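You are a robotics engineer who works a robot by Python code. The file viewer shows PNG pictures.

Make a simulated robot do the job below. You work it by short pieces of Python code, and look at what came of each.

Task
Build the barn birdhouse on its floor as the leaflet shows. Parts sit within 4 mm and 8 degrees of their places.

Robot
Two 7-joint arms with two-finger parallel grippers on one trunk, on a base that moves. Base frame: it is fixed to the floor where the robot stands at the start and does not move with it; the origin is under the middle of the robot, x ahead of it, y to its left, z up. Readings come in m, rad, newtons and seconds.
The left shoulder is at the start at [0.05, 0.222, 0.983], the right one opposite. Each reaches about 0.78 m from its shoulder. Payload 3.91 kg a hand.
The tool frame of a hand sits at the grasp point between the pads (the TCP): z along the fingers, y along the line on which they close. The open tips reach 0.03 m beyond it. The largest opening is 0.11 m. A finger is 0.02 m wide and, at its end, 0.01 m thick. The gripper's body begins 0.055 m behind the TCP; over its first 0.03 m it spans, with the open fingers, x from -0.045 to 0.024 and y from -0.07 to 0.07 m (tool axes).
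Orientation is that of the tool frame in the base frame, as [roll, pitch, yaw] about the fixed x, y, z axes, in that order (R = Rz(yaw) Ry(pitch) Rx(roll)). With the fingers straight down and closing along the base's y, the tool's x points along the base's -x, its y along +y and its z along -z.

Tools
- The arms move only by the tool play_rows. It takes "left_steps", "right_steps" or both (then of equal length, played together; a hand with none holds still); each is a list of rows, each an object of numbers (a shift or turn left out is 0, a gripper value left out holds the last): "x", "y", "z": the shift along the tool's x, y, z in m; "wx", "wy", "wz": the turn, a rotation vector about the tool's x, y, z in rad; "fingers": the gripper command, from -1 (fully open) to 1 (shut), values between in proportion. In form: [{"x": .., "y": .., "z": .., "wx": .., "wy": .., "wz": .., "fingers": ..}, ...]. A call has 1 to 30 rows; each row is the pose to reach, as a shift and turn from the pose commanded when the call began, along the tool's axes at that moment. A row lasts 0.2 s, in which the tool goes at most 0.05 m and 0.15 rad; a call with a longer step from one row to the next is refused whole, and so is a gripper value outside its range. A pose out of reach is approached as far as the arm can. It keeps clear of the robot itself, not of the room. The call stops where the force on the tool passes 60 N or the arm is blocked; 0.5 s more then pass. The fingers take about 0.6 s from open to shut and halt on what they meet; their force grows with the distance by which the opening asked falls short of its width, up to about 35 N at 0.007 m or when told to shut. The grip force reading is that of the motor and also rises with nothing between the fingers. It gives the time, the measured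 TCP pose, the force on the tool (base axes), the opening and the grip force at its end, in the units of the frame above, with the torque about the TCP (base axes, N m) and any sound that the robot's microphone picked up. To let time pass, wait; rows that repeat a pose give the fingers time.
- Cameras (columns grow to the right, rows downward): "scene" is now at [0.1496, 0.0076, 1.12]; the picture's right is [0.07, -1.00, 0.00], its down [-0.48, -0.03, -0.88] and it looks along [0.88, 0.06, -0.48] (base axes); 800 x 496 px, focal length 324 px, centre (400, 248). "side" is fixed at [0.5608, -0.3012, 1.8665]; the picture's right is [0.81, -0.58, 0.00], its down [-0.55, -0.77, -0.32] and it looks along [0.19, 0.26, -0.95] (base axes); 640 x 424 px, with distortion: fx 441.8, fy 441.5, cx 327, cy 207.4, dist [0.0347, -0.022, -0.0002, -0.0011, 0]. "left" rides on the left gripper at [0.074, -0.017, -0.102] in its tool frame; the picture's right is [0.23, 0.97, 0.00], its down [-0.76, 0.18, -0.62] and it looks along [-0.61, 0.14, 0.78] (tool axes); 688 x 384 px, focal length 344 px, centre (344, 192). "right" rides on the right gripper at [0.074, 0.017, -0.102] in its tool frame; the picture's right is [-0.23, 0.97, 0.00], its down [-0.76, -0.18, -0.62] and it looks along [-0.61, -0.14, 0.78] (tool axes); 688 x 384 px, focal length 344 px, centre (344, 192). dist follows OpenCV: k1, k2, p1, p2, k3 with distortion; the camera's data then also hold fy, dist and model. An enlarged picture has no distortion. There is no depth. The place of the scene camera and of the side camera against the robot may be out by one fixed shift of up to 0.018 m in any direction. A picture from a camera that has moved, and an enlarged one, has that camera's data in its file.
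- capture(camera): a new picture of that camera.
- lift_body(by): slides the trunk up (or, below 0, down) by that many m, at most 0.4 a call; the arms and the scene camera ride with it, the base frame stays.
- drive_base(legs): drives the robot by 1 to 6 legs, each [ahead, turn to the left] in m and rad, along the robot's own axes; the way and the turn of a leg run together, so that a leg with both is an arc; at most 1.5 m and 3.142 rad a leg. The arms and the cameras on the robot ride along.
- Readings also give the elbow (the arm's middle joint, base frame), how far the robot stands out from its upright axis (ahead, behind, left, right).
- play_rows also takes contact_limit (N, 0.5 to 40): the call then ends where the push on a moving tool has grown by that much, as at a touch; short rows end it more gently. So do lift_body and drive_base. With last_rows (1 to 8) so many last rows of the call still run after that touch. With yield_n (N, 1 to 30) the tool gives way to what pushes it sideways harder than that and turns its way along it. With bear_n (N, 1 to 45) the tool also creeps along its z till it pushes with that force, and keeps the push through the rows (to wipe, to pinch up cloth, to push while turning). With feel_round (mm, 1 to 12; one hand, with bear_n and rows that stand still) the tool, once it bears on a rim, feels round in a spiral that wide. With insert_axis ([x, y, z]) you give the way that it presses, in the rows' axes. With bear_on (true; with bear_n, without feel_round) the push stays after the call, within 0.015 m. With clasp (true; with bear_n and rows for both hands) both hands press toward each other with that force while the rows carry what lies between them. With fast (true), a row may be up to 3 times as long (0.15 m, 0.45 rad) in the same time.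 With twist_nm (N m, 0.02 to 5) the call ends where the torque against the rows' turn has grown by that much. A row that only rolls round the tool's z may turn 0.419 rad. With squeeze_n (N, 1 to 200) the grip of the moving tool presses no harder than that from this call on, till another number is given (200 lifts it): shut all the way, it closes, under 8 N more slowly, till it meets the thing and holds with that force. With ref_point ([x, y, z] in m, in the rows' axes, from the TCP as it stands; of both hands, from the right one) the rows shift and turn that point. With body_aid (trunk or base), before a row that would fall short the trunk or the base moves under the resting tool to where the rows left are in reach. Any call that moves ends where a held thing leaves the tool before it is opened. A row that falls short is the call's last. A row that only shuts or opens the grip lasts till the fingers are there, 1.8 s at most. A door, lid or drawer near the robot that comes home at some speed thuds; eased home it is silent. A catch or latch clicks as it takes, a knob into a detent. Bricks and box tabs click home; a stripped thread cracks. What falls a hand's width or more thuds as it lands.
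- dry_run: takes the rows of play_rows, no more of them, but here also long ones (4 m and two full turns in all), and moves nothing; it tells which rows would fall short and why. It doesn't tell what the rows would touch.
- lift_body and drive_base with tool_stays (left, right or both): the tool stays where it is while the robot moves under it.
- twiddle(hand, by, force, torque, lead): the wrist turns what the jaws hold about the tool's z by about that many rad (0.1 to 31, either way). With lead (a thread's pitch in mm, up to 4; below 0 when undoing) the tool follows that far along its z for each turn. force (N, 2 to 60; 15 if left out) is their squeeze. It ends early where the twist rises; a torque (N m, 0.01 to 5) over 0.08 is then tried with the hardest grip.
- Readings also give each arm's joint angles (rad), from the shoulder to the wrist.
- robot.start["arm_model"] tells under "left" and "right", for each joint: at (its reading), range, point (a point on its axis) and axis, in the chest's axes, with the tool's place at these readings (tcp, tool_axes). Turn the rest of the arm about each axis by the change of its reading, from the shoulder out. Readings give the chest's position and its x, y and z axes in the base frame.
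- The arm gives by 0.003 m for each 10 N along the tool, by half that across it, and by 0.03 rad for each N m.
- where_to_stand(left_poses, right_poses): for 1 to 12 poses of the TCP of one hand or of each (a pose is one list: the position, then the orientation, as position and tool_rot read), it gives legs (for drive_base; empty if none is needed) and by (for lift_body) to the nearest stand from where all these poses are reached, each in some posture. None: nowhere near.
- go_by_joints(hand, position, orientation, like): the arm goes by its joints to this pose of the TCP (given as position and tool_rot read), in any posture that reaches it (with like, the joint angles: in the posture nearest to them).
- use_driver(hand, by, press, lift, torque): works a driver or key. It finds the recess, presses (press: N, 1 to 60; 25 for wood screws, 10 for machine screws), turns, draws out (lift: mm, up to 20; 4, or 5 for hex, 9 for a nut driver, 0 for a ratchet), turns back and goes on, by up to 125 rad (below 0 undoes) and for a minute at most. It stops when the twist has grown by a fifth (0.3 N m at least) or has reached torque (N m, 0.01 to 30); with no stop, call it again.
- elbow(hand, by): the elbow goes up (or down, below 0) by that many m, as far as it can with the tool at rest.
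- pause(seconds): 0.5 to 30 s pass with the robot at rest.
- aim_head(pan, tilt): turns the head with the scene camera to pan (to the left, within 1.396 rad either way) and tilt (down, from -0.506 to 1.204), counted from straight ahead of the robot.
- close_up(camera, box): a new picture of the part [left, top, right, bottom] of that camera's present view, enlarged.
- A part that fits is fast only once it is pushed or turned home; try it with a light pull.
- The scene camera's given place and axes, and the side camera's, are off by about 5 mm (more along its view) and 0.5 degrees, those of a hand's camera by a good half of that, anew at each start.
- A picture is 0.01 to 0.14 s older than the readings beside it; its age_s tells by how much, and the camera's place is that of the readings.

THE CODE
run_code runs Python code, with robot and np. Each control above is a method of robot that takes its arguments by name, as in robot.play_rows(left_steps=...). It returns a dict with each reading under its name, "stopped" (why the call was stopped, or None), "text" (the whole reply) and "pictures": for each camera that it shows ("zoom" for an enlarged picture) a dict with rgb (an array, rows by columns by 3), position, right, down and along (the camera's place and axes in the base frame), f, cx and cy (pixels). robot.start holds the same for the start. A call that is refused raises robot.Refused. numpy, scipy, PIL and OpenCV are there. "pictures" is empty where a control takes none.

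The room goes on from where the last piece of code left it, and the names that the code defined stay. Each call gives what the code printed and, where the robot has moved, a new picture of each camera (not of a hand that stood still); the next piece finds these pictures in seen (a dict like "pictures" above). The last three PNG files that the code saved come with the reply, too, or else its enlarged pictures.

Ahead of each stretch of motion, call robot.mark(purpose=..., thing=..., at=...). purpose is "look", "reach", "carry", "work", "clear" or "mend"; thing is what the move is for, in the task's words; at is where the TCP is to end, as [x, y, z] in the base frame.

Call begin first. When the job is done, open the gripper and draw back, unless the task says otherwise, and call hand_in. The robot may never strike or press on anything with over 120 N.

Request:
begin()

```text
The code runs in /workdir/runs/start0.
t: 0.0
left_position: [0.3751, 0.1515, 1.0122]
left_tool_rot: [-3.14, 0.0, -3.14]
left_force: [0.8, -0.4, 0.1]
left_ft_torque: [-0.01, 0.0, -0.01]
left_finger_gap: 0.11
left_finger_force: 0.0
left_joint angles: [1.918, 0.663, -1.251, 1.787, -1.154, 2.011, -1.876]
left_elbow: [0.2788, 0.3932, 1.0738]
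right_position: [0.3194, -0.1224, 1.1002]
right_tool_rot: [-3.141, 0.0, -3.14]
right_force: [0.0, 0.0, -0.5]
right_ft_torque: [0.01, -0.01, 0.02]
right_finger_gap: 0.1097
right_finger_force: 0.0
right_joint angles: [2.281, 0.572, -1.382, 1.682, -0.848, 2.011, -1.803]
right_elbow: [0.2465, -0.363, 1.1541]
trunk travel left (down, up): [-0.225, 0.257]
robot x, y, heading: [0.0008, 0.0002, -0.0]
stands out: [0.42, 0.293, 0.459, 0.432]
chest position: [-0.0003, 0.0006, 0.9831]
chest axes: [[1.0, 0.0, 0.0], [0.0, 1.0, 0.0], [0.0, 0.0, 1.0]]
head pan, tilt: [0.07, 0.499]
at 0 s; pictures: scene, right, left, side
```

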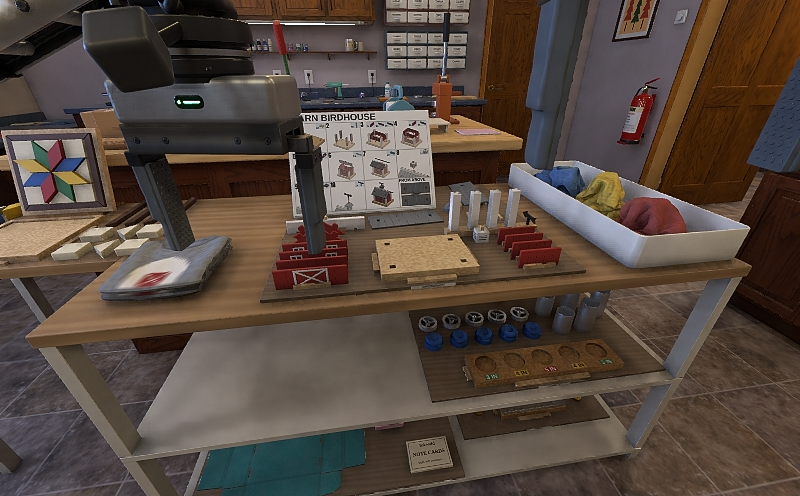

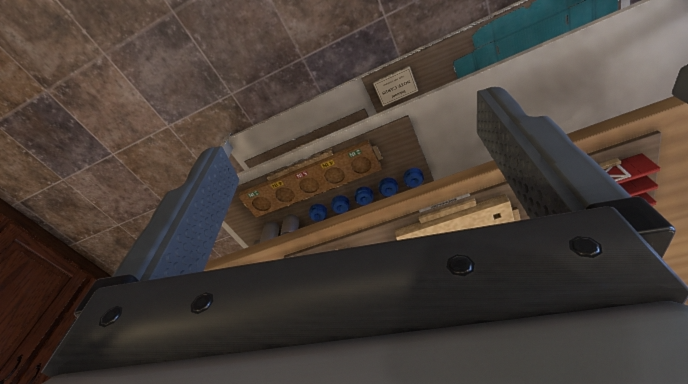

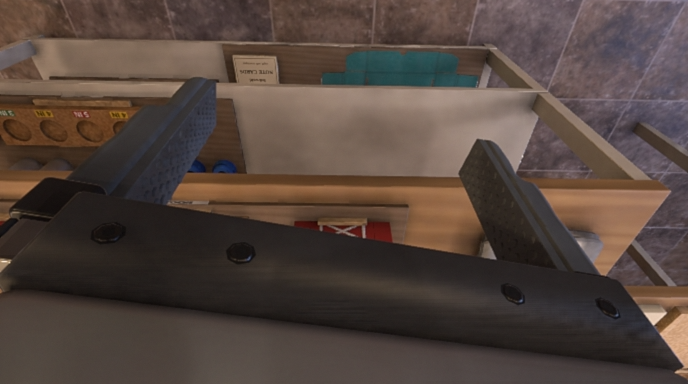

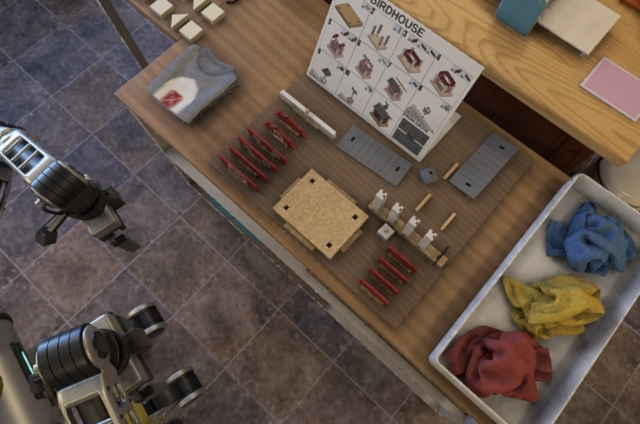

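```python
from PIL import Image
import os
def save(p,name):
    Image.fromarray(np.asarray(p['rgb']).astype(np.uint8)).save(name)
r=robot.close_up(camera="scene",box=[285,100,445,220]); z=r['pictures']['zoom']; save(z,'leaf1.png')
print(r['text']); print({k:v for k,v in z.items() if k!='rgb'}, z['rgb'].shape)
r=robot.close_up(camera="side",box=[295,0,495,165]); z=r['pictures']['zoom']; save(z,'leaf2.png')
print({k:v for k,v in z.items() if k!='rgb'}, z['rgb'].shape)
r=robot.close_up(camera="side",box=[200,70,540,335]); z=r['pictures']['zoom']; save(z,'parts.png')
print({k:v for k,v in z.items() if k!='rgb'}, z['rgb'].shape)
print(robot.start.keys()); print(robot.start['arm_model'])
```

```text
4.13 times; it has an f, cx and cy of its own
{'position': array([0.1496, 0.0076, 1.12  ]), 'right': array([ 0.0699, -0.9976,  0.    ]), 'down': array([-0.478 , -0.0335, -0.8777]), 'along': array([ 0.8756,  0.0614, -0.4792]), 'f': 1339.6, 'cx': 544.7, 'cy': 611.7, 'age_s': 0.025} (496, 800, 3)
{'position': array([ 0.5608, -0.3012,  1.8665]), 'right': array([ 0.8129, -0.5824,  0.    ]), 'down': array([-0.5517, -0.7701, -0.3203]), 'along': array([ 0.1866,  0.2604, -0.9473]), 'f': 1139.4, 'cx': 145.3, 'cy': 531.3, 'age_s': 0.022} (422, 640, 3)
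{'position': array([ 0.5608, -0.3012,  1.8665]), 'right': array([ 0.8129, -0.5824,  0.    ]), 'down': array([-0.5517, -0.7701, -0.3203]), 'along': array([ 0.1866,  0.2604, -0.9473]), 'f': 706.0, 'cx': 251.7, 'cy': 218.8, 'age_s': 0.022} (422, 640, 3)
dict_keys(['stopped', 'text', 't', 'left_position', 'left_tool_rot', 'left_force', 'left_ft_torque', 'left_finger_gap', 'left_finger_force', 'left_joint angles', 'left_elbow', 'right_position', 'right_tool_rot', 'right_force', 'right_ft_torque', 'right_finger_gap', 'right_finger_force', 'right_joint angles', 'right_elbow', 'trunk travel left (down, up)', 'robot x, y, heading', 'stands out', 'chest position', 'chest axes', 'head pan, tilt', 'pictures', 'arm_model'])
{'left': {'at': [1.91724, 0.66392, -1.2507, 1.78792, -1.15296, 2.00992, -1.87605], 'range': [[-1.15192, 2.96706], [-0.40143, 2.56563], [-2.56563, 2.56563], [0.03491, 2.51327], [-2.86234, 2.86234], [-2.00713, 2.00713], [-3.00197, 3.00197]], 'point': [[0.05, 0.1578, 0.0], [0.05, 0.2222, 0.0], [0.1161, 0.2773, 0.0239], [0.2793, 0.3907, 0.0895], [0.3209, 0.32, 0.136], [0.3744, 0.151, 0.2193], [0.3745, 0.151, 0.1643]], 'axis': [[0.0, -1.0, 0.0], [-0.3396, 0.0, 0.9406], [-0.7408, -0.6163, -0.2674], [0.5047, -0.2478, -0.827], [-0.2734, 0.8627, -0.4254], [0.9532, 0.3023, 0.0004], [-0.0005, 0.0001, 1.0]], 'slides': [False, False, False, False, False, False, False], 'tcp': [0.3745, 0.151, 0.0293], 'tool_axes': [[-1.0, -0.0018, -0.0005], [-0.0018, 1.0, -0.0001], [0.0005, -0.0001, -1.0]]}, 'right': {'at': [2.2808, 0.57299, -1.38265, 1.68302, -0.84806, 2.00992, -1.8038], 'range': [[-1.15192, 2.96706], [-0.40143, 2.56563], [-2.56563, 2.56563], [0.03491, 2.51327], [-2.86234, 2.86234], [-2.00713, 2.00713], [-3.00197, 3.00197]], 'point': [[0.05, -0.1578, 0.0], [0.05, -0.2222, 0.0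], [0.1069, -0.2706, 0.0489], [0.2453, -0.3671, 0.1728], [0.2778, -0.2948, 0.2239], [0.3187, -0.1223, 0.3071], [0.3187, -0.1223, 0.2521]], 'axis': [[0.0, -1.0, 0.0], [0.6518, 0.0, -0.7584], [0.6372, -0.5422, 0.5477], [-0.7172, -0.1572, 0.6789], [0.2089, 0.8809, 0.4247], [-0.973, 0.2308, -0.0002], [0.0, -0.0006, -1.0]], 'slides': [False, False, False, False, False, False, False], 'tcp': [0.3188, -0.1224, 0.1171], 'tool_axes': [[-1.0, 0.0, 0.0], [0.0, 1.0, -0.0006], [0.0, -0.0006, -1.0]]}}
at 0 s; pictures: leaf1.png, leaf2.png, parts.png
```

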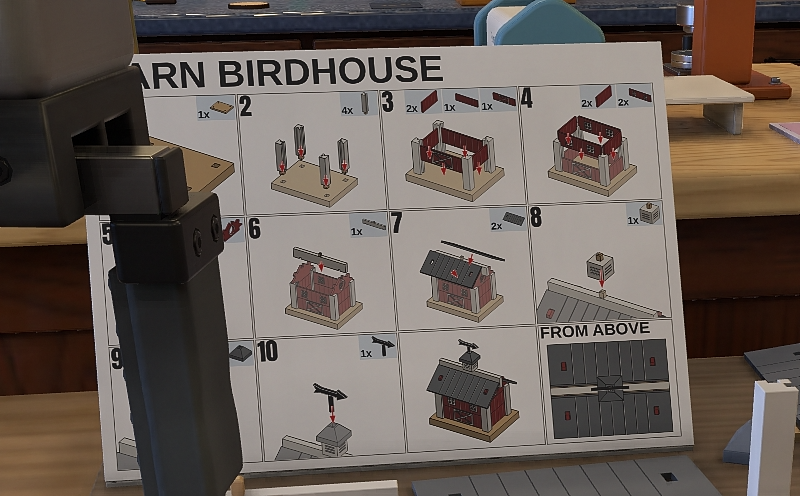

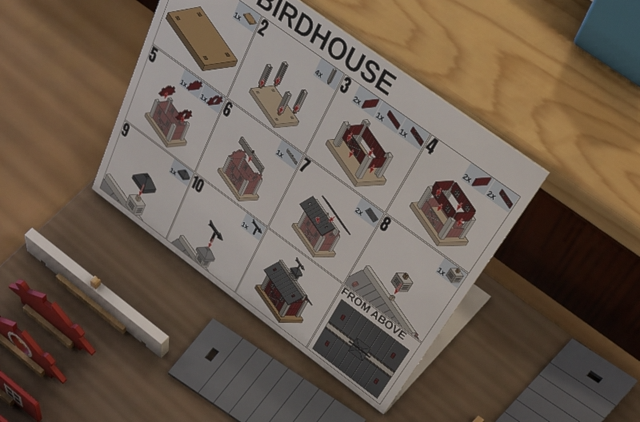

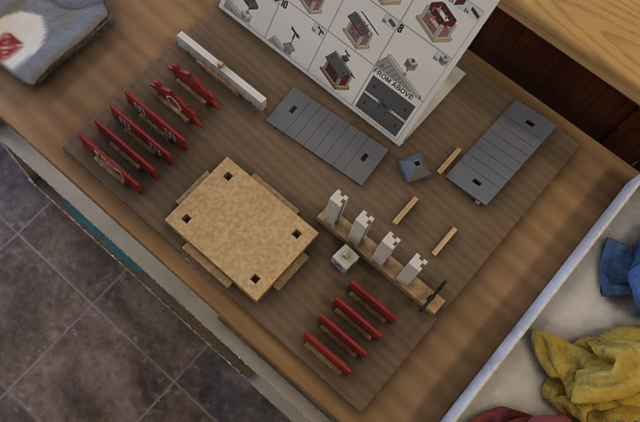

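```python
def zoom(cam,box,name=None):
    r=robot.close_up(camera=cam,box=list(box)); z=r['pictures']['zoom']
    if name: save(z,name)
    return z
a=zoom('scene',[325,118,432,168],'a.png')
b=zoom('scene',[325,150,432,215],'b.png')
c=zoom('side',[305,10,405,105],'c.png')
```

```text
at 0 s; pictures: a.png, b.png, c.png
```

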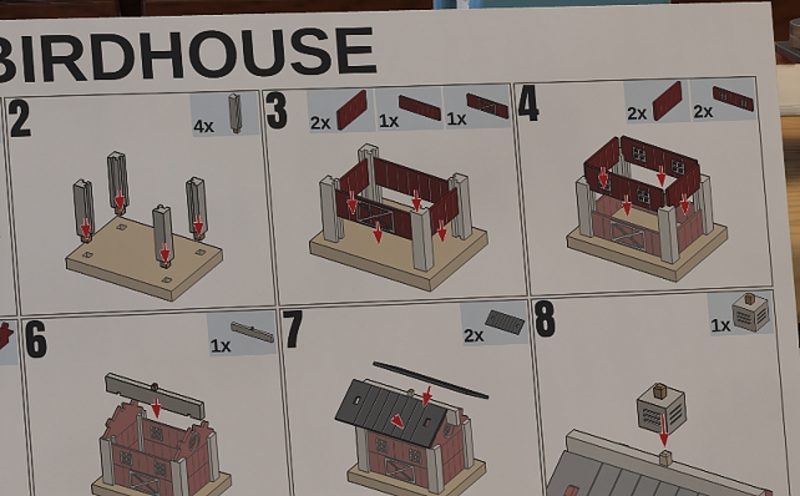

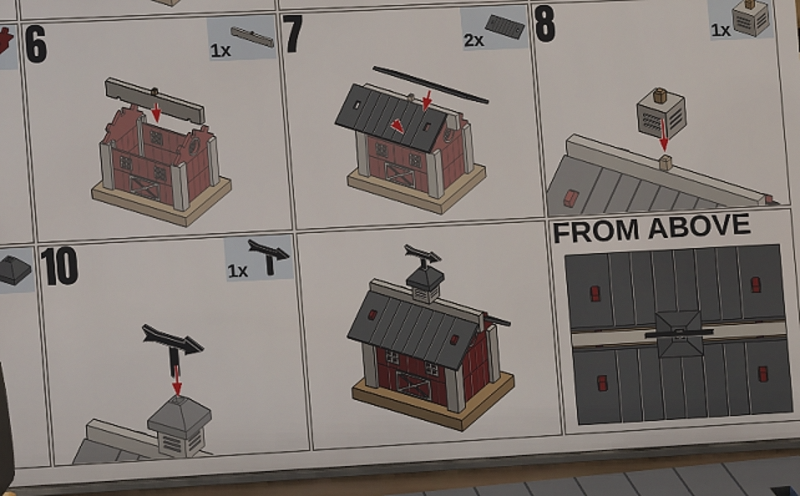

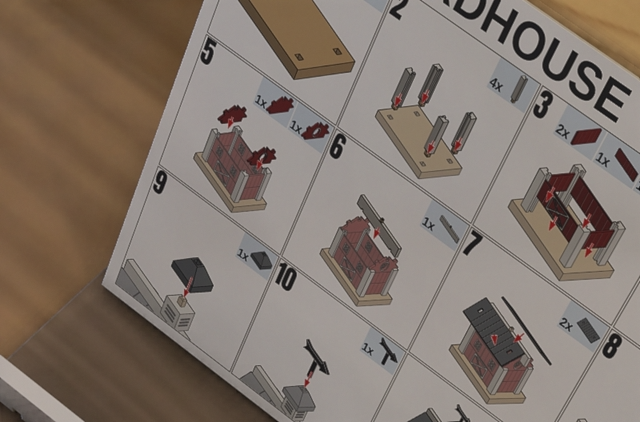

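```python
a=zoom('side',[210,105,320,200],'a.png')
b=zoom('side',[355,175,465,275],'b.png')
c=zoom('side',[265,160,375,265],'c.png')
```

```text
at 0 s; pictures: a.png, b.png, c.png
```

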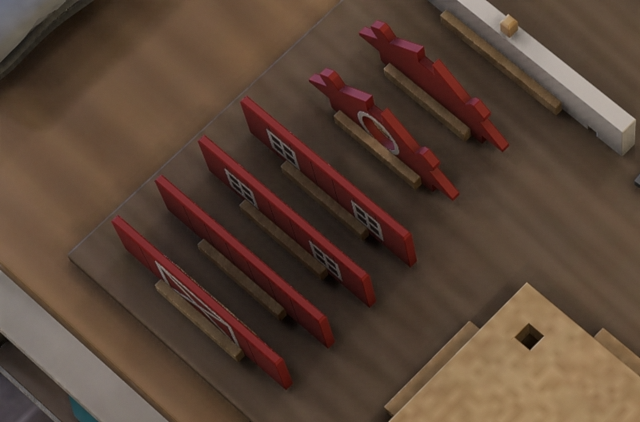

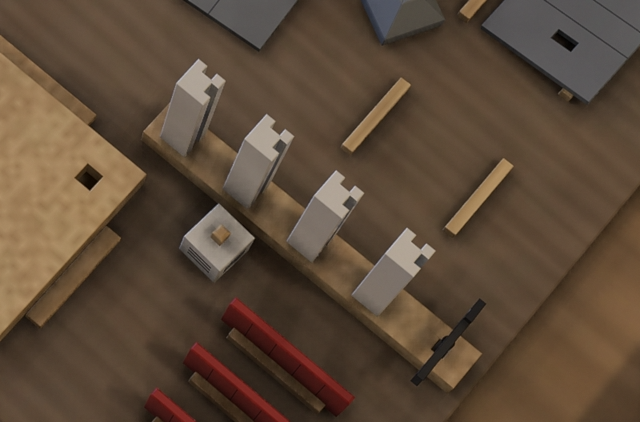

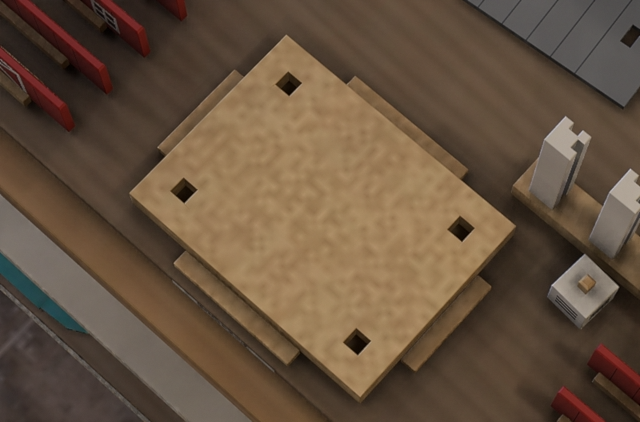

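```python
a=zoom('scene',[255,210,385,300],'a.png')
b=zoom('scene',[430,175,565,275],'b.png')
c=zoom('scene',[360,205,495,295],'c.png')
```

```text
at 0 s; pictures: a.png, b.png, c.png
```

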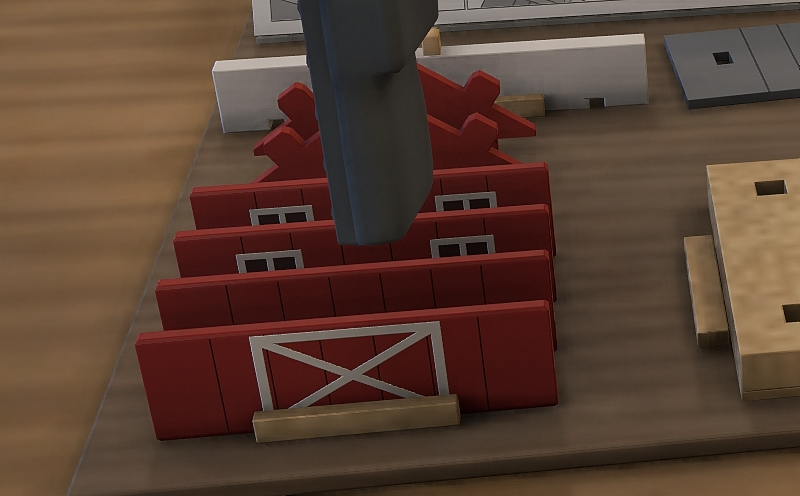

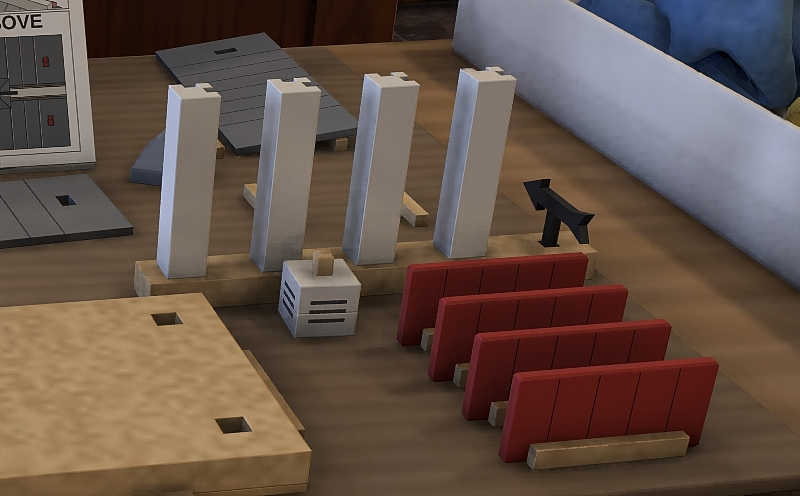

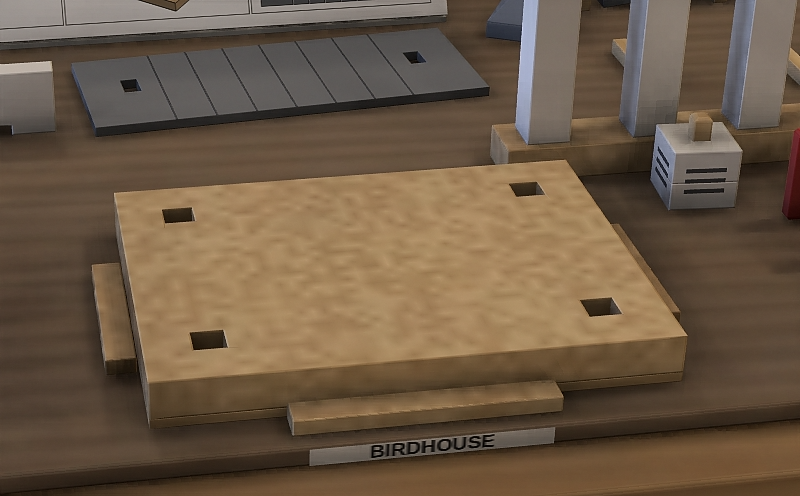

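```python
a=zoom('side',[415,120,530,215],'a.png')
b=zoom('side',[325,115,445,200],'b.png')
c=zoom('side',[360,182,445,252],'c.png')
```

```text
at 0 s; pictures: a.png, b.png, c.png
```

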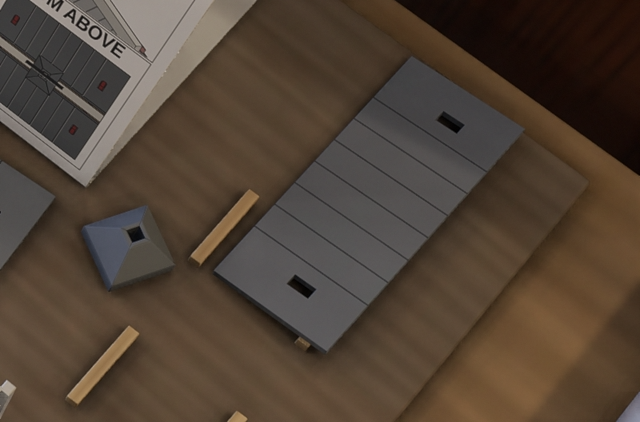

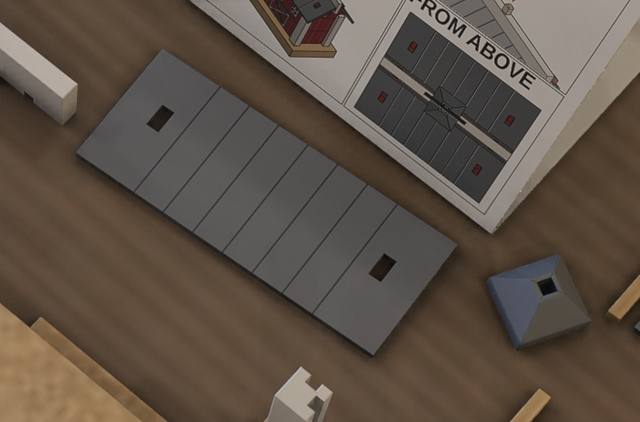

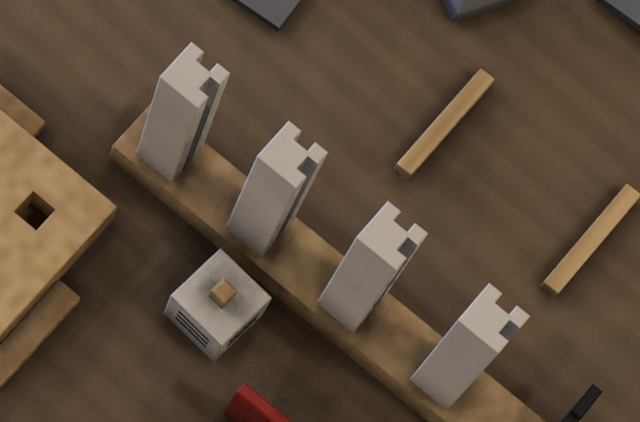

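```python
import cv2
from scipy.spatial.transform import Rotation as Rot
from scipy.optimize import least_squares
np.set_printoptions(precision=4,suppress=True,linewidth=150)
def ray(z,uv):
    d=np.array(z['along'])+np.array(z['right'])*(uv[0]-z['cx'])/z['f']+np.array(z['down'])*(uv[1]-z['cy'])/z['f']
    return np.array(z['position'],float),d/np.linalg.norm(d)
def proj(z,P):
    P=np.atleast_2d(P)-np.array(z['position'])
    d=P@np.array(z['along'])
    return np.stack([z['cx']+z['f']*(P@np.array(z['right']))/d, z['cy']+z['f']*(P@np.array(z['down']))/d],1)
def onz(z,uv,h):
    o,d=ray(z,uv); return o+d*(h-o[2])/d[2]
def tri(*obs):
    A=np.zeros((3,3));b=np.zeros(3);rs=[]
    for z,uv in obs:
        o,d=ray(z,uv);M=np.eye(3)-np.outer(d,d);A+=M;b+=M@o;rs.append((o,M))
    P=np.linalg.solve(A,b)
    return P,[float(np.round(np.linalg.norm(M@(P-o))*1000,2)) for o,M in rs]
Z={}
Z['sd_floor']=zoom('side',[265,160,375,265]); Z['sc_floor']=zoom('scene',[360,205,495,295])
for n,a,b in [('BL',(288,83),(178,215)),('FL',(184,190),(208,340)),('FR',(356,341),(600,307)),('BR',(460,229),(526,189)),
   ('cBL',(287,35),(115,193)),('cFL',(130,196),(148,382)),('cFR',(360,398),(686,336)),('cBR',(516,229),(566,160))]:
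    print(n,*tri((Z['sd_floor'],a),(Z['sc_floor'],b)))
```

```text
BL [0.7861 0.0809 0.7808] [0.08, 0.08]
FL [0.6888 0.0593 0.7823] [0.61, 0.61]
FR [ 0.7214 -0.0844  0.7817] [2.53, 2.53]
BR [ 0.8185 -0.0634  0.7803] [2.14, 2.14]
cBL [0.8054 0.1095 0.78  ] [0.32, 0.32]
cFL [0.6582 0.0765 0.7833] [1.29, 1.29]
cFR [ 0.7027 -0.1141  0.7815] [3.71, 3.71]
cBR [ 0.8482 -0.0834  0.7796] [3.0, 3.0]
at 0 s; pictures: 017_zoom.png, 018_zoom.png
```

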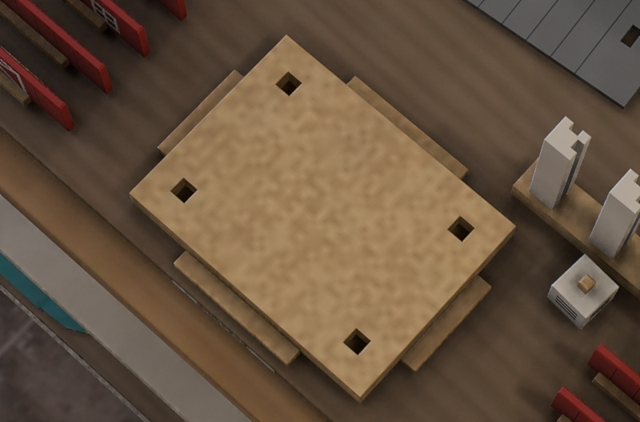

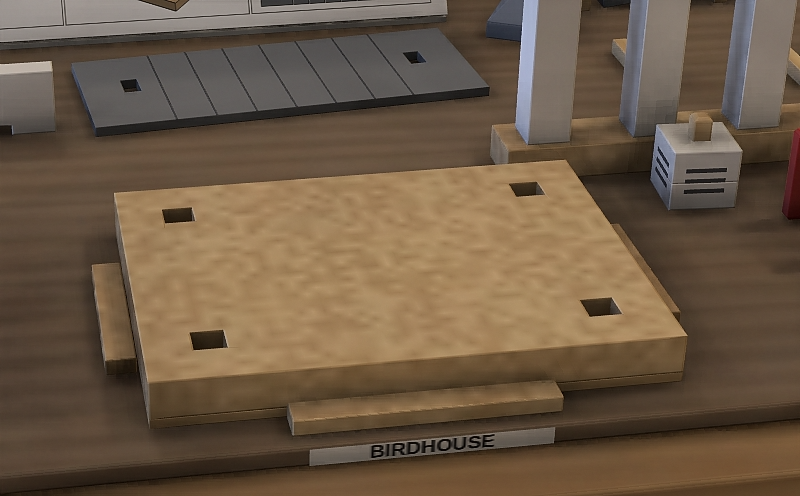

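```python
import time, pickle
SIZE={'scene':(800,496),'side':(640,424),'left':(688,384),'right':(688,384)}
F0={'scene':324.,'side':441.8,'left':344.,'right':344.}
def mosaic(cam,box,s=6.0):
    W,H=SIZE[cam]; w=W/s; h=H/s
    l,t,r,b=box
    nx=max(1,int(np.ceil((r-l-w)/(w*0.92)))+1); ny=max(1,int(np.ceil((b-t-h)/(h*0.92)))+1)
    xs=np.linspace(l,r-w,nx) if nx>1 else [(l+r-w)/2]; ys=np.linspace(t,b-h,ny) if ny>1 else [(t+b-h)/2]
    tiles=[]
    for y in ys:
        for x in xs:
            x=min(max(x,0),W-w); y=min(max(y,0),H-h)
            tiles.append(robot.close_up(camera=cam,box=[float(x),float(y),float(x+w),float(y+h)])['pictures']['zoom'])
    f=float(np.mean([z['f'] for z in tiles]))
    x0=min(-z['cx']*f/z['f'] for z in tiles); x1=max((z['rgb'].shape[1]-z['cx'])*f/z['f'] for z in tiles)
    y0=min(-z['cy']*f/z['f'] for z in tiles); y1=max((z['rgb'].shape[0]-z['cy'])*f/z['f'] for z in tiles)
    MW,MH=int(x1-x0),int(y1-y0); acc=np.zeros((MH,MW,3),np.float32); wt=np.zeros((MH,MW),np.float32)
    for z in tiles:
        k=f/z['f']
        # continuous coords: pixel i covers [i,i+1)
        M=np.array([[k,0,(0.5-z['cx'])*k-x0-0.5],[0,k,(0.5-z['cy'])*k-y0-0.5]])
        hh,ww=z['rgb'].shape[:2]
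        m=np.minimum.outer(np.minimum(np.arange(hh),np.arange(hh)[::-1]),np.minimum(np.arange(ww),np.arange(ww)[::-1])).astype(np.float32)+0.01
        mw=cv2.warpAffine(m,M,(MW,MH))
        acc+=cv2.warpAffine(z['rgb'].astype(np.float32),M,(MW,MH),flags=cv2.INTER_CUBIC,borderMode=cv2.BORDER_REPLICATE)*mw[...,None]; wt+=mw
    out={k:np.array(tiles[0][k],float) for k in ['position','right','down','along']}
    out.update(rgb=np.clip(acc/np.maximum(wt,1e-6)[...,None],0,255).astype(np.uint8),f=f,cx=-x0,cy=-y0,cam=cam)
    return out
t0=time.time()
Z['sc0']=mosaic('scene',[250,105,590,310]); Z['sd0']=mosaic('side',[205,0,535,330])
print(time.time()-t0, Z['sc0']['rgb'].shape, Z['sd0']['rgb'].shape, Z['sc0']['f'],Z['sd0']['f'])
save(Z['sc0'],'a.png'); save(Z['sd0'],'b.png')
```

```text
42.40173292160034 (1229, 2039, 3) (1968, 1974, 3) 1944.1000000000001 2647.66
at 0 s; pictures: b.png
```

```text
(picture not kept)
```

View /workdir/runs/start0/a.png

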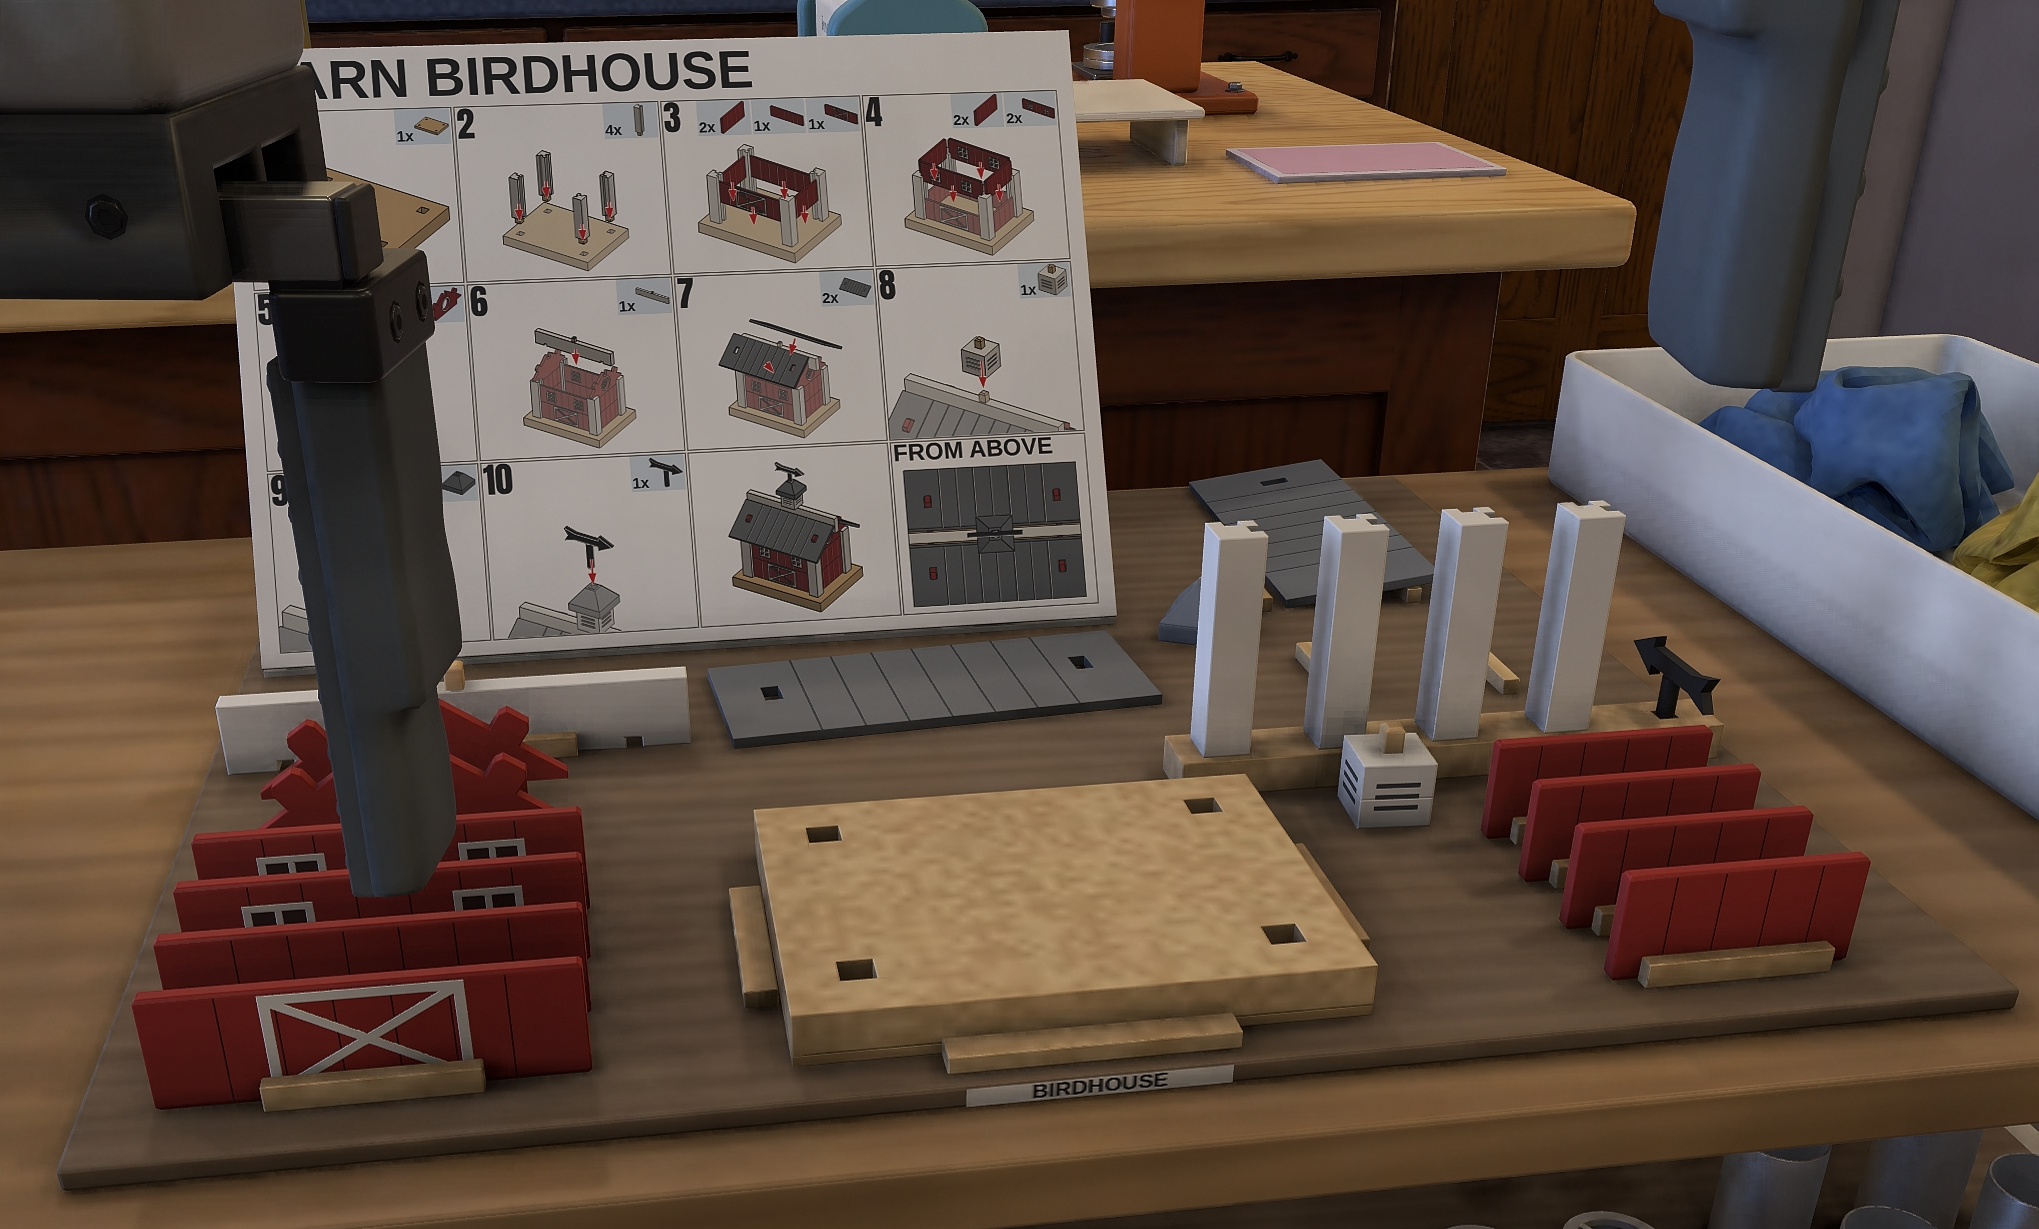

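```python
k=1974/1932
C={ # name: (side displayed, scene)
'hBL':((629,1053),(823,834)),'hFL':((476,1209),(856,970)),'hFR':((728,1430),(1284,934)),'hBR':((880,1265),(1203,805)),
'cBL':((625,982),(754,810)),'cFL':((397,1215),(789,1017)),'cFR':((733,1511),(1377,965)),'cBR':((960,1263),(1246,774)),
'beamL':((441,536),(216,706)),'beamR':((752,782),(689,676)),
'paBL':((869,726),(708,668)),'paFL':((767,850),(733,739)),'paFR':((1118,1087),(1162,695)),'paBR':((1217,957),(1106,631)),
'pbFarL':((1686,771),(1189,481)),'pbFarR':((1835,869),(1321,459)),
'matFL':((21,945),(57,1172)),'matFR':((1114,1916),(2018,990)),
'leafTR':((1635,393),(1069,30)),'leafBR':((1257,941),(1116,616)),'leafBL':((595,430),(262,669)),
'p1':((1002,1138),(1221,538)),'p4':((1292,1374),(1577,515)),'p2':((1097,1215),(1341,530)),'p3':((1193,1294),(1460,522)),
'doorL':((80,901),(133,1000)),'doorR':((307,1104),(586,964)),
's1L':((906,1638),(1625,880)),'s1R':((1072,1778),(1868,862)),
}
def corr(z,c):
    R=np.array([z['right'],z['down'],z['along']]).T
    U,_,V=np.linalg.svd(R);R=U@V
    R2=R@Rot.from_rotvec(c[3:6]).as_matrix()
    o=dict(z); o['position']=np.array(z['position'])+R@c[:3]; o['right'],o['down'],o['along']=R2.T
    return o
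names=list(C)
P0=np.array([tri((Z['sd0'],np.array(C[n][0])*k),(Z['sc0'],C[n][1]))[0] for n in names])
ia={n:i for i,n in enumerate(names)}
def res(x):
    a=corr(Z['sd0'],x[:6]);b=corr(Z['sc0'],x[6:12]);P=x[12:].reshape(-1,3)
    r=[(proj(a,P)-np.array([C[n][0] for n in names])*k).ravel()/1.5,(proj(b,P)-np.array([C[n][1] for n in names])).ravel()/1.5,
       x[:3]/0.006,x[3:6]/0.007,x[6:9]/0.006,x[9:12]/0.007]
    fl=[ia[n] for n in names[:8]]; r.append((P[fl,2]-P[fl,2].mean())/0.0003)
    r.append([(P[ia['matFL'],2]-P[ia['matFR'],2])/0.0003,(P[ia['paFL'],2]-P[ia['paBR'],2])/0.0003])
    return np.concatenate(r)
s=least_squares(res,np.r_[np.zeros(12),P0.ravel()],loss='soft_l1')
print(s.x[:12]); P=s.x[12:].reshape(-1,3)
O=P[:4].mean(0); ev=(P[ia['hBL']]-P[ia['hBR']]+P[ia['hFL']]-P[ia['hFR']]); yaw=np.arctan2(-ev[0],ev[1]); print(O,np.degrees(yaw))
def Rz(a): return Rot.from_euler('z',a).as_matrix()
r=res(s.x); n=len(names)
for i,nm in enumerate(names): print(nm,np.round((P[i]-O)@Rz(yaw)*1000,1),np.round(r[2*i:2*i+2]*1.5,1),np.round(r[2*n+2*i:2*n+2*i+2]*1.5,1))
sd=corr(Z['sd0'],s.x[:6]); sc=corr(Z['sc0'],s.x[6:12])
def T(p): return np.round((np.array(p)-O)@Rz(yaw)*1000,1)
print('table front edge',[T(onz(corr(robot.start['pictures']['scene'],s.x[6:12]),uv,O[2]-0.028)) for uv in [(27,338),(751,266)]])
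```

```text
[ 0.0022 -0.0092  0.0039 -0.0052  0.0025  0.003   0.0037  0.0012 -0.012   0.0043 -0.0022  0.0087]
[ 0.7599 -0.0035  0.7798] 12.194445583280807
hBL [49.9 74.8 -0. ] [0.2 0.4] [-0.4 -0.1]
hFL [-49.9  74.7  -0. ] [0.3 0.8] [-0.6 -0.3]
hFR [-50.  -74.8  -0. ] [0.3 1. ] [-0.8 -0.2]
hBR [ 50.  -74.7   0. ] [0.5 0.5] [-0.7  0.3]
cBL [74.3 99.4  0. ] [0.6 0.6] [-0.8  0.1]
cFL [-75.2  99.4  -0.1] [-0.8 -0.4] [ 0.6 -0.4]
cFR [-74.7 -99.5  -0. ] [-0.1  0. ] [ 0.1 -0.2]
cBR [ 74.2 -99.9  -0. ] [ 0. -0.] [-0.   0.1]
beamL [181.7 317.6  13.2] [-0.2 -0.2] [0.3 0.1]
beamR [183.2 119.3  12.7] [0.9 1.7] [-2.1 -0.5]
paBL [253.8 107.5 -13.9] [0.1 0.1] [-0.1 -0. ]
paFL [173.1 100.9 -14.8] [-0.2 -0.8] [0.7 0.7]
paFR [190.8 -97.2 -15.3] [0.1 0.2] [-0.2 -0.1]
paBR [271.3 -90.4 -14.8] [-0.1  0. ] [ 0.1 -0.4]
pbFarL [ 494.9 -195.9  -13.5] [-0.1 -0.2] [0.3 0.1]
pbFarR [ 492.9 -277.1   -3.6] [-0.2 -0.5] [0.7 0.2]
matFL [-93.9 327.7 -21.2] [0.7 0.8] [-0.6 -0.2]
matFR [ -93.1 -327.5  -21.2] [0.1 2.6] [-1.2 -0.4]
leafTR [439.5 -99.5 244.9] [0.6 1.1] [-2.7 -0.5]
leafBR [289.8 -99.6 -14.7] [0.3 0.8] [-0.9 -0.3]
leafBL [287.8 317.4 -14. ] [-0.5 -0.6] [0.7 0.3]
p1 [ 99.2 -90.3  91.6] [0.  0.1] [-0.1 -0. ]
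p4 [ 100.2 -239.    92.1] [-0.4 -1.8] [1.8 0.4]
p2 [  99.7 -139.8   91.8] [-0.3 -0.8] [0.8 0.3]
p3 [  99.6 -189.3   92.2] [-0.4 -1.5] [1.4 0.4]
doorL [-67.3 302.1  21.8] [0.1 0.1] [-0.1 -0. ]
doorR [-64.3 162.5  19.3] [ -1.3 -11.9] [2.2 0.5]
s1L [ -67.8 -188.5   20.8] [-0.3 -7. ] [1.8 0.4]
s1R [ -67.8 -277.1   20.3] [0.  0.3] [-0.2 -0.1]
table front edge [array([-129.1,  682.4,  -28. ]), array([-124.6, -694.1,  -28. ])]
at 0 s; pictures: none, as the robot has not moved
```

```python
a=zoom('side',[0,240,280,424],'a.png')
def W(u,v,z=0): return O+Rz(yaw)@np.array([u,v,z])/1000
def Rtool(a=0,tilt=0):
    # a: turn about vertical from the kit's axes (0: closing along v, camera on robot side); tilt: fingers lean forward (about tool y)
    return Rz(yaw+np.radians(a))@np.diag([-1.,1,-1])@Rot.from_euler('y',-np.radians(tilt)).as_matrix()
def rpy(R): return list(Rot.from_matrix(R).as_euler('xyz'))
def pose(p,R): return [float(x) for x in list(p)+rpy(R)]
print(Rtool(0,30)[:,2])
for nm,h,ps in [('posts','right',[pose(W(110,-100,110),Rtool(0)),pose(W(110,-250,110),Rtool(0)),pose(W(50,75,110),Rtool(0))]),
  ('beam','left',[pose(W(190,218,30),Rtool(-90))]),('panelA','left',[pose(W(222,5,12),Rtool(-90))]),('panelA r','right',[pose(W(222,5,12),Rtool(90))]),
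  ('panelB','right',[pose(W(395,-237,15),Rtool(0,30))])]:
    r=robot.where_to_stand(**{h+'_poses':ps}); print(nm,r['text'])
```

```text
[ 0.4887  0.1056 -0.866 ]
posts legs: [[0.3, 0.0], [0.0, 0.524]]
by: 0.1
beam legs: [[0.3, 0.0], [0.0, -0.524]]
by: 0.0
panelA legs: [[0.3, 0.0], [0.0, -1.047]]
by: 0.0
panelA r legs: [[0.3, 0.0], [0.0, 1.047]]
by: 0.0
panelB legs: [[0.0, -0.675], [0.4802, 0.0], [0.0, 2.246]]
by: 0.0
at 0 s; pictures: scene, side, a.png
```

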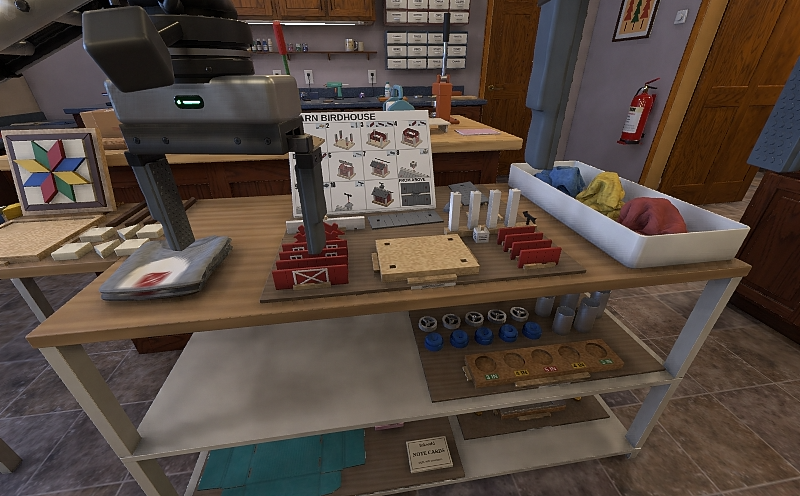

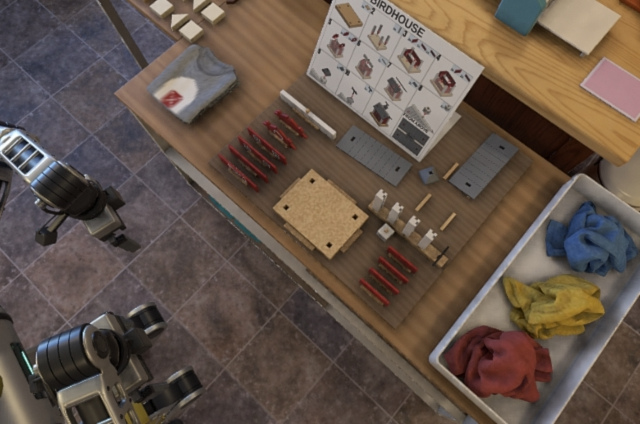

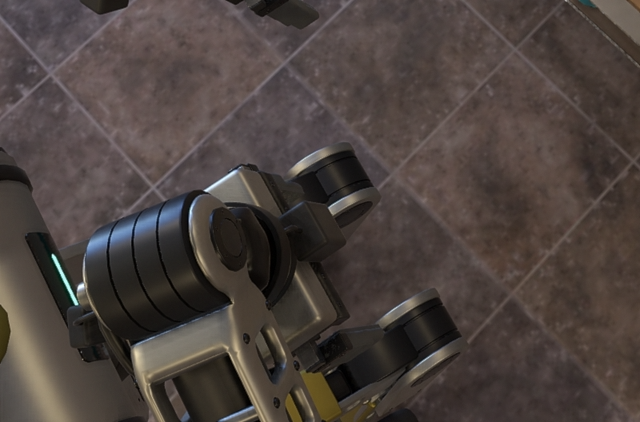

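```python
for h in [0.1,0.3,0.5,0.7]:
    print(h,onz(a,(335,185),h),onz(a,(422,335),h), onz(a,(380,195),h),onz(a,(460,345),h))
AM=robot.start['arm_model']
def fk(hand,q,full=False):
    m=AM[hand]; R=np.eye(3); t=np.zeros(3); pts=[];axs=[]
    for i in range(7):
        p=np.array(m['point'][i]); ax=np.array(m['axis'][i]); ax=ax/np.linalg.norm(ax)
        pts.append(R@p+t); axs.append(R@ax)
        Ri=cv2.Rodrigues(ax*(q[i]-m['at'][i]))[0]
        t=R@(p-Ri@p)+t; R=R@Ri
    P=R@np.array(m['tcp'])+t; Rt=R@np.array(m['tool_axes']).T
    return (P,Rt,np.array(pts),np.array(axs)) if full else (P,Rt)
m=AM['left']; p=np.array(m['point'])
print([np.linalg.norm(p[i+1]-p[i]) for i in range(6)], np.linalg.norm(p[3]-p[1]),np.linalg.norm(p[5]-p[3]))
for q4 in [0.035,0.2,0.4,0.6,1.0]:
    q=np.array(m['at']);q[3]=q4; f=fk('left',q,True); print(q4,np.linalg.norm(f[2][5]-f[2][1]))
print(fk('left',np.zeros(7),True))
print(fk('right',np.zeros(7),True))
```

```text
0.1 [0.0784 0.2121 0.1   ] [ 0.0801 -0.0779  0.1   ] [0.132  0.1536 0.1   ] [ 0.1223 -0.1265  0.1   ]
0.3 [0.133 0.154 0.3  ] [ 0.1346 -0.1032  0.3   ] [0.1805 0.1021 0.3   ] [ 0.1719 -0.1462  0.3   ]
0.5 [0.1876 0.0959 0.5   ] [ 0.189  -0.1285  0.5   ] [0.2291 0.0506 0.5   ] [ 0.2216 -0.166   0.5   ]
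0.7 [0.2422 0.0378 0.7   ] [ 0.2434 -0.1538  0.7   ] [ 0.2776 -0.0008  0.7   ] [ 0.2712 -0.1858  0.7   ]
[np.float64(0.06440000000000001), np.float64(0.08931086160148718), np.float64(0.20927771023212197), np.float64(0.09429369013884227), np.float64(0.1958625538483556), np.float64(0.055000090909015774)] 0.2982968152696237 0.28870077935468064
0.035 0.5862472627723643
0.2 0.5866985348347314
0.4 0.581898156063473
0.6 0.5712852565825371
1.0 0.5331035070222859
(array([ 0.05  ,  0.2223, -0.7756]), array([[-1.    ,  0.    , -0.    ],
       [ 0.    ,  1.    ,  0.0001],
       [ 0.    ,  0.0001, -1.    ]]), array([[ 0.05  ,  0.1578,  0.    ],
       [ 0.05  ,  0.2222,  0.    ],
       [ 0.05  ,  0.2223, -0.0893],
       [ 0.0701,  0.2223, -0.2976],
       [ 0.0501,  0.2222, -0.3898],
       [ 0.0501,  0.2223, -0.5856],
       [ 0.0501,  0.2223, -0.6406]]), array([[ 0.    , -1.    ,  0.    ],
       [ 1.    ,  0.    ,  0.    ],
       [ 0.    , -0.0001,  1.    ],
       [-0.    , -1.    , -0.0001],
       [ 0.0001, -0.0001,  1.    ],
       [ 0.    , -1.    , -0.0001],
       [ 0.    , -0.0001,  1.    ]]))
(array([ 0.05  , -0.2223, -0.7757]), array([[-1.    ,  0.0001,  0.    ],
       [ 0.0001,  1.    , -0.0001],
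       [-0.    , -0.0001, -1.    ]]), array([[ 0.05  , -0.1578,  0.    ],
       [ 0.05  , -0.2222,  0.    ],
       [ 0.05  , -0.2222, -0.0893],
       [ 0.07  , -0.2222, -0.2977],
       [ 0.05  , -0.2222, -0.3898],
       [ 0.05  , -0.2223, -0.5857],
       [ 0.0499, -0.2223, -0.6407]]), array([[ 0.    , -1.    ,  0.    ],
       [-1.    ,  0.    ,  0.0001],
       [-0.    , -0.0001, -1.    ],
       [-0.    , -1.    ,  0.    ],
       [-0.0001, -0.    , -1.    ],
       [-0.    , -1.    ,  0.0001],
       [ 0.    , -0.0001, -1.    ]]))
at 0 s; pictures: none, as the robot has not moved
```

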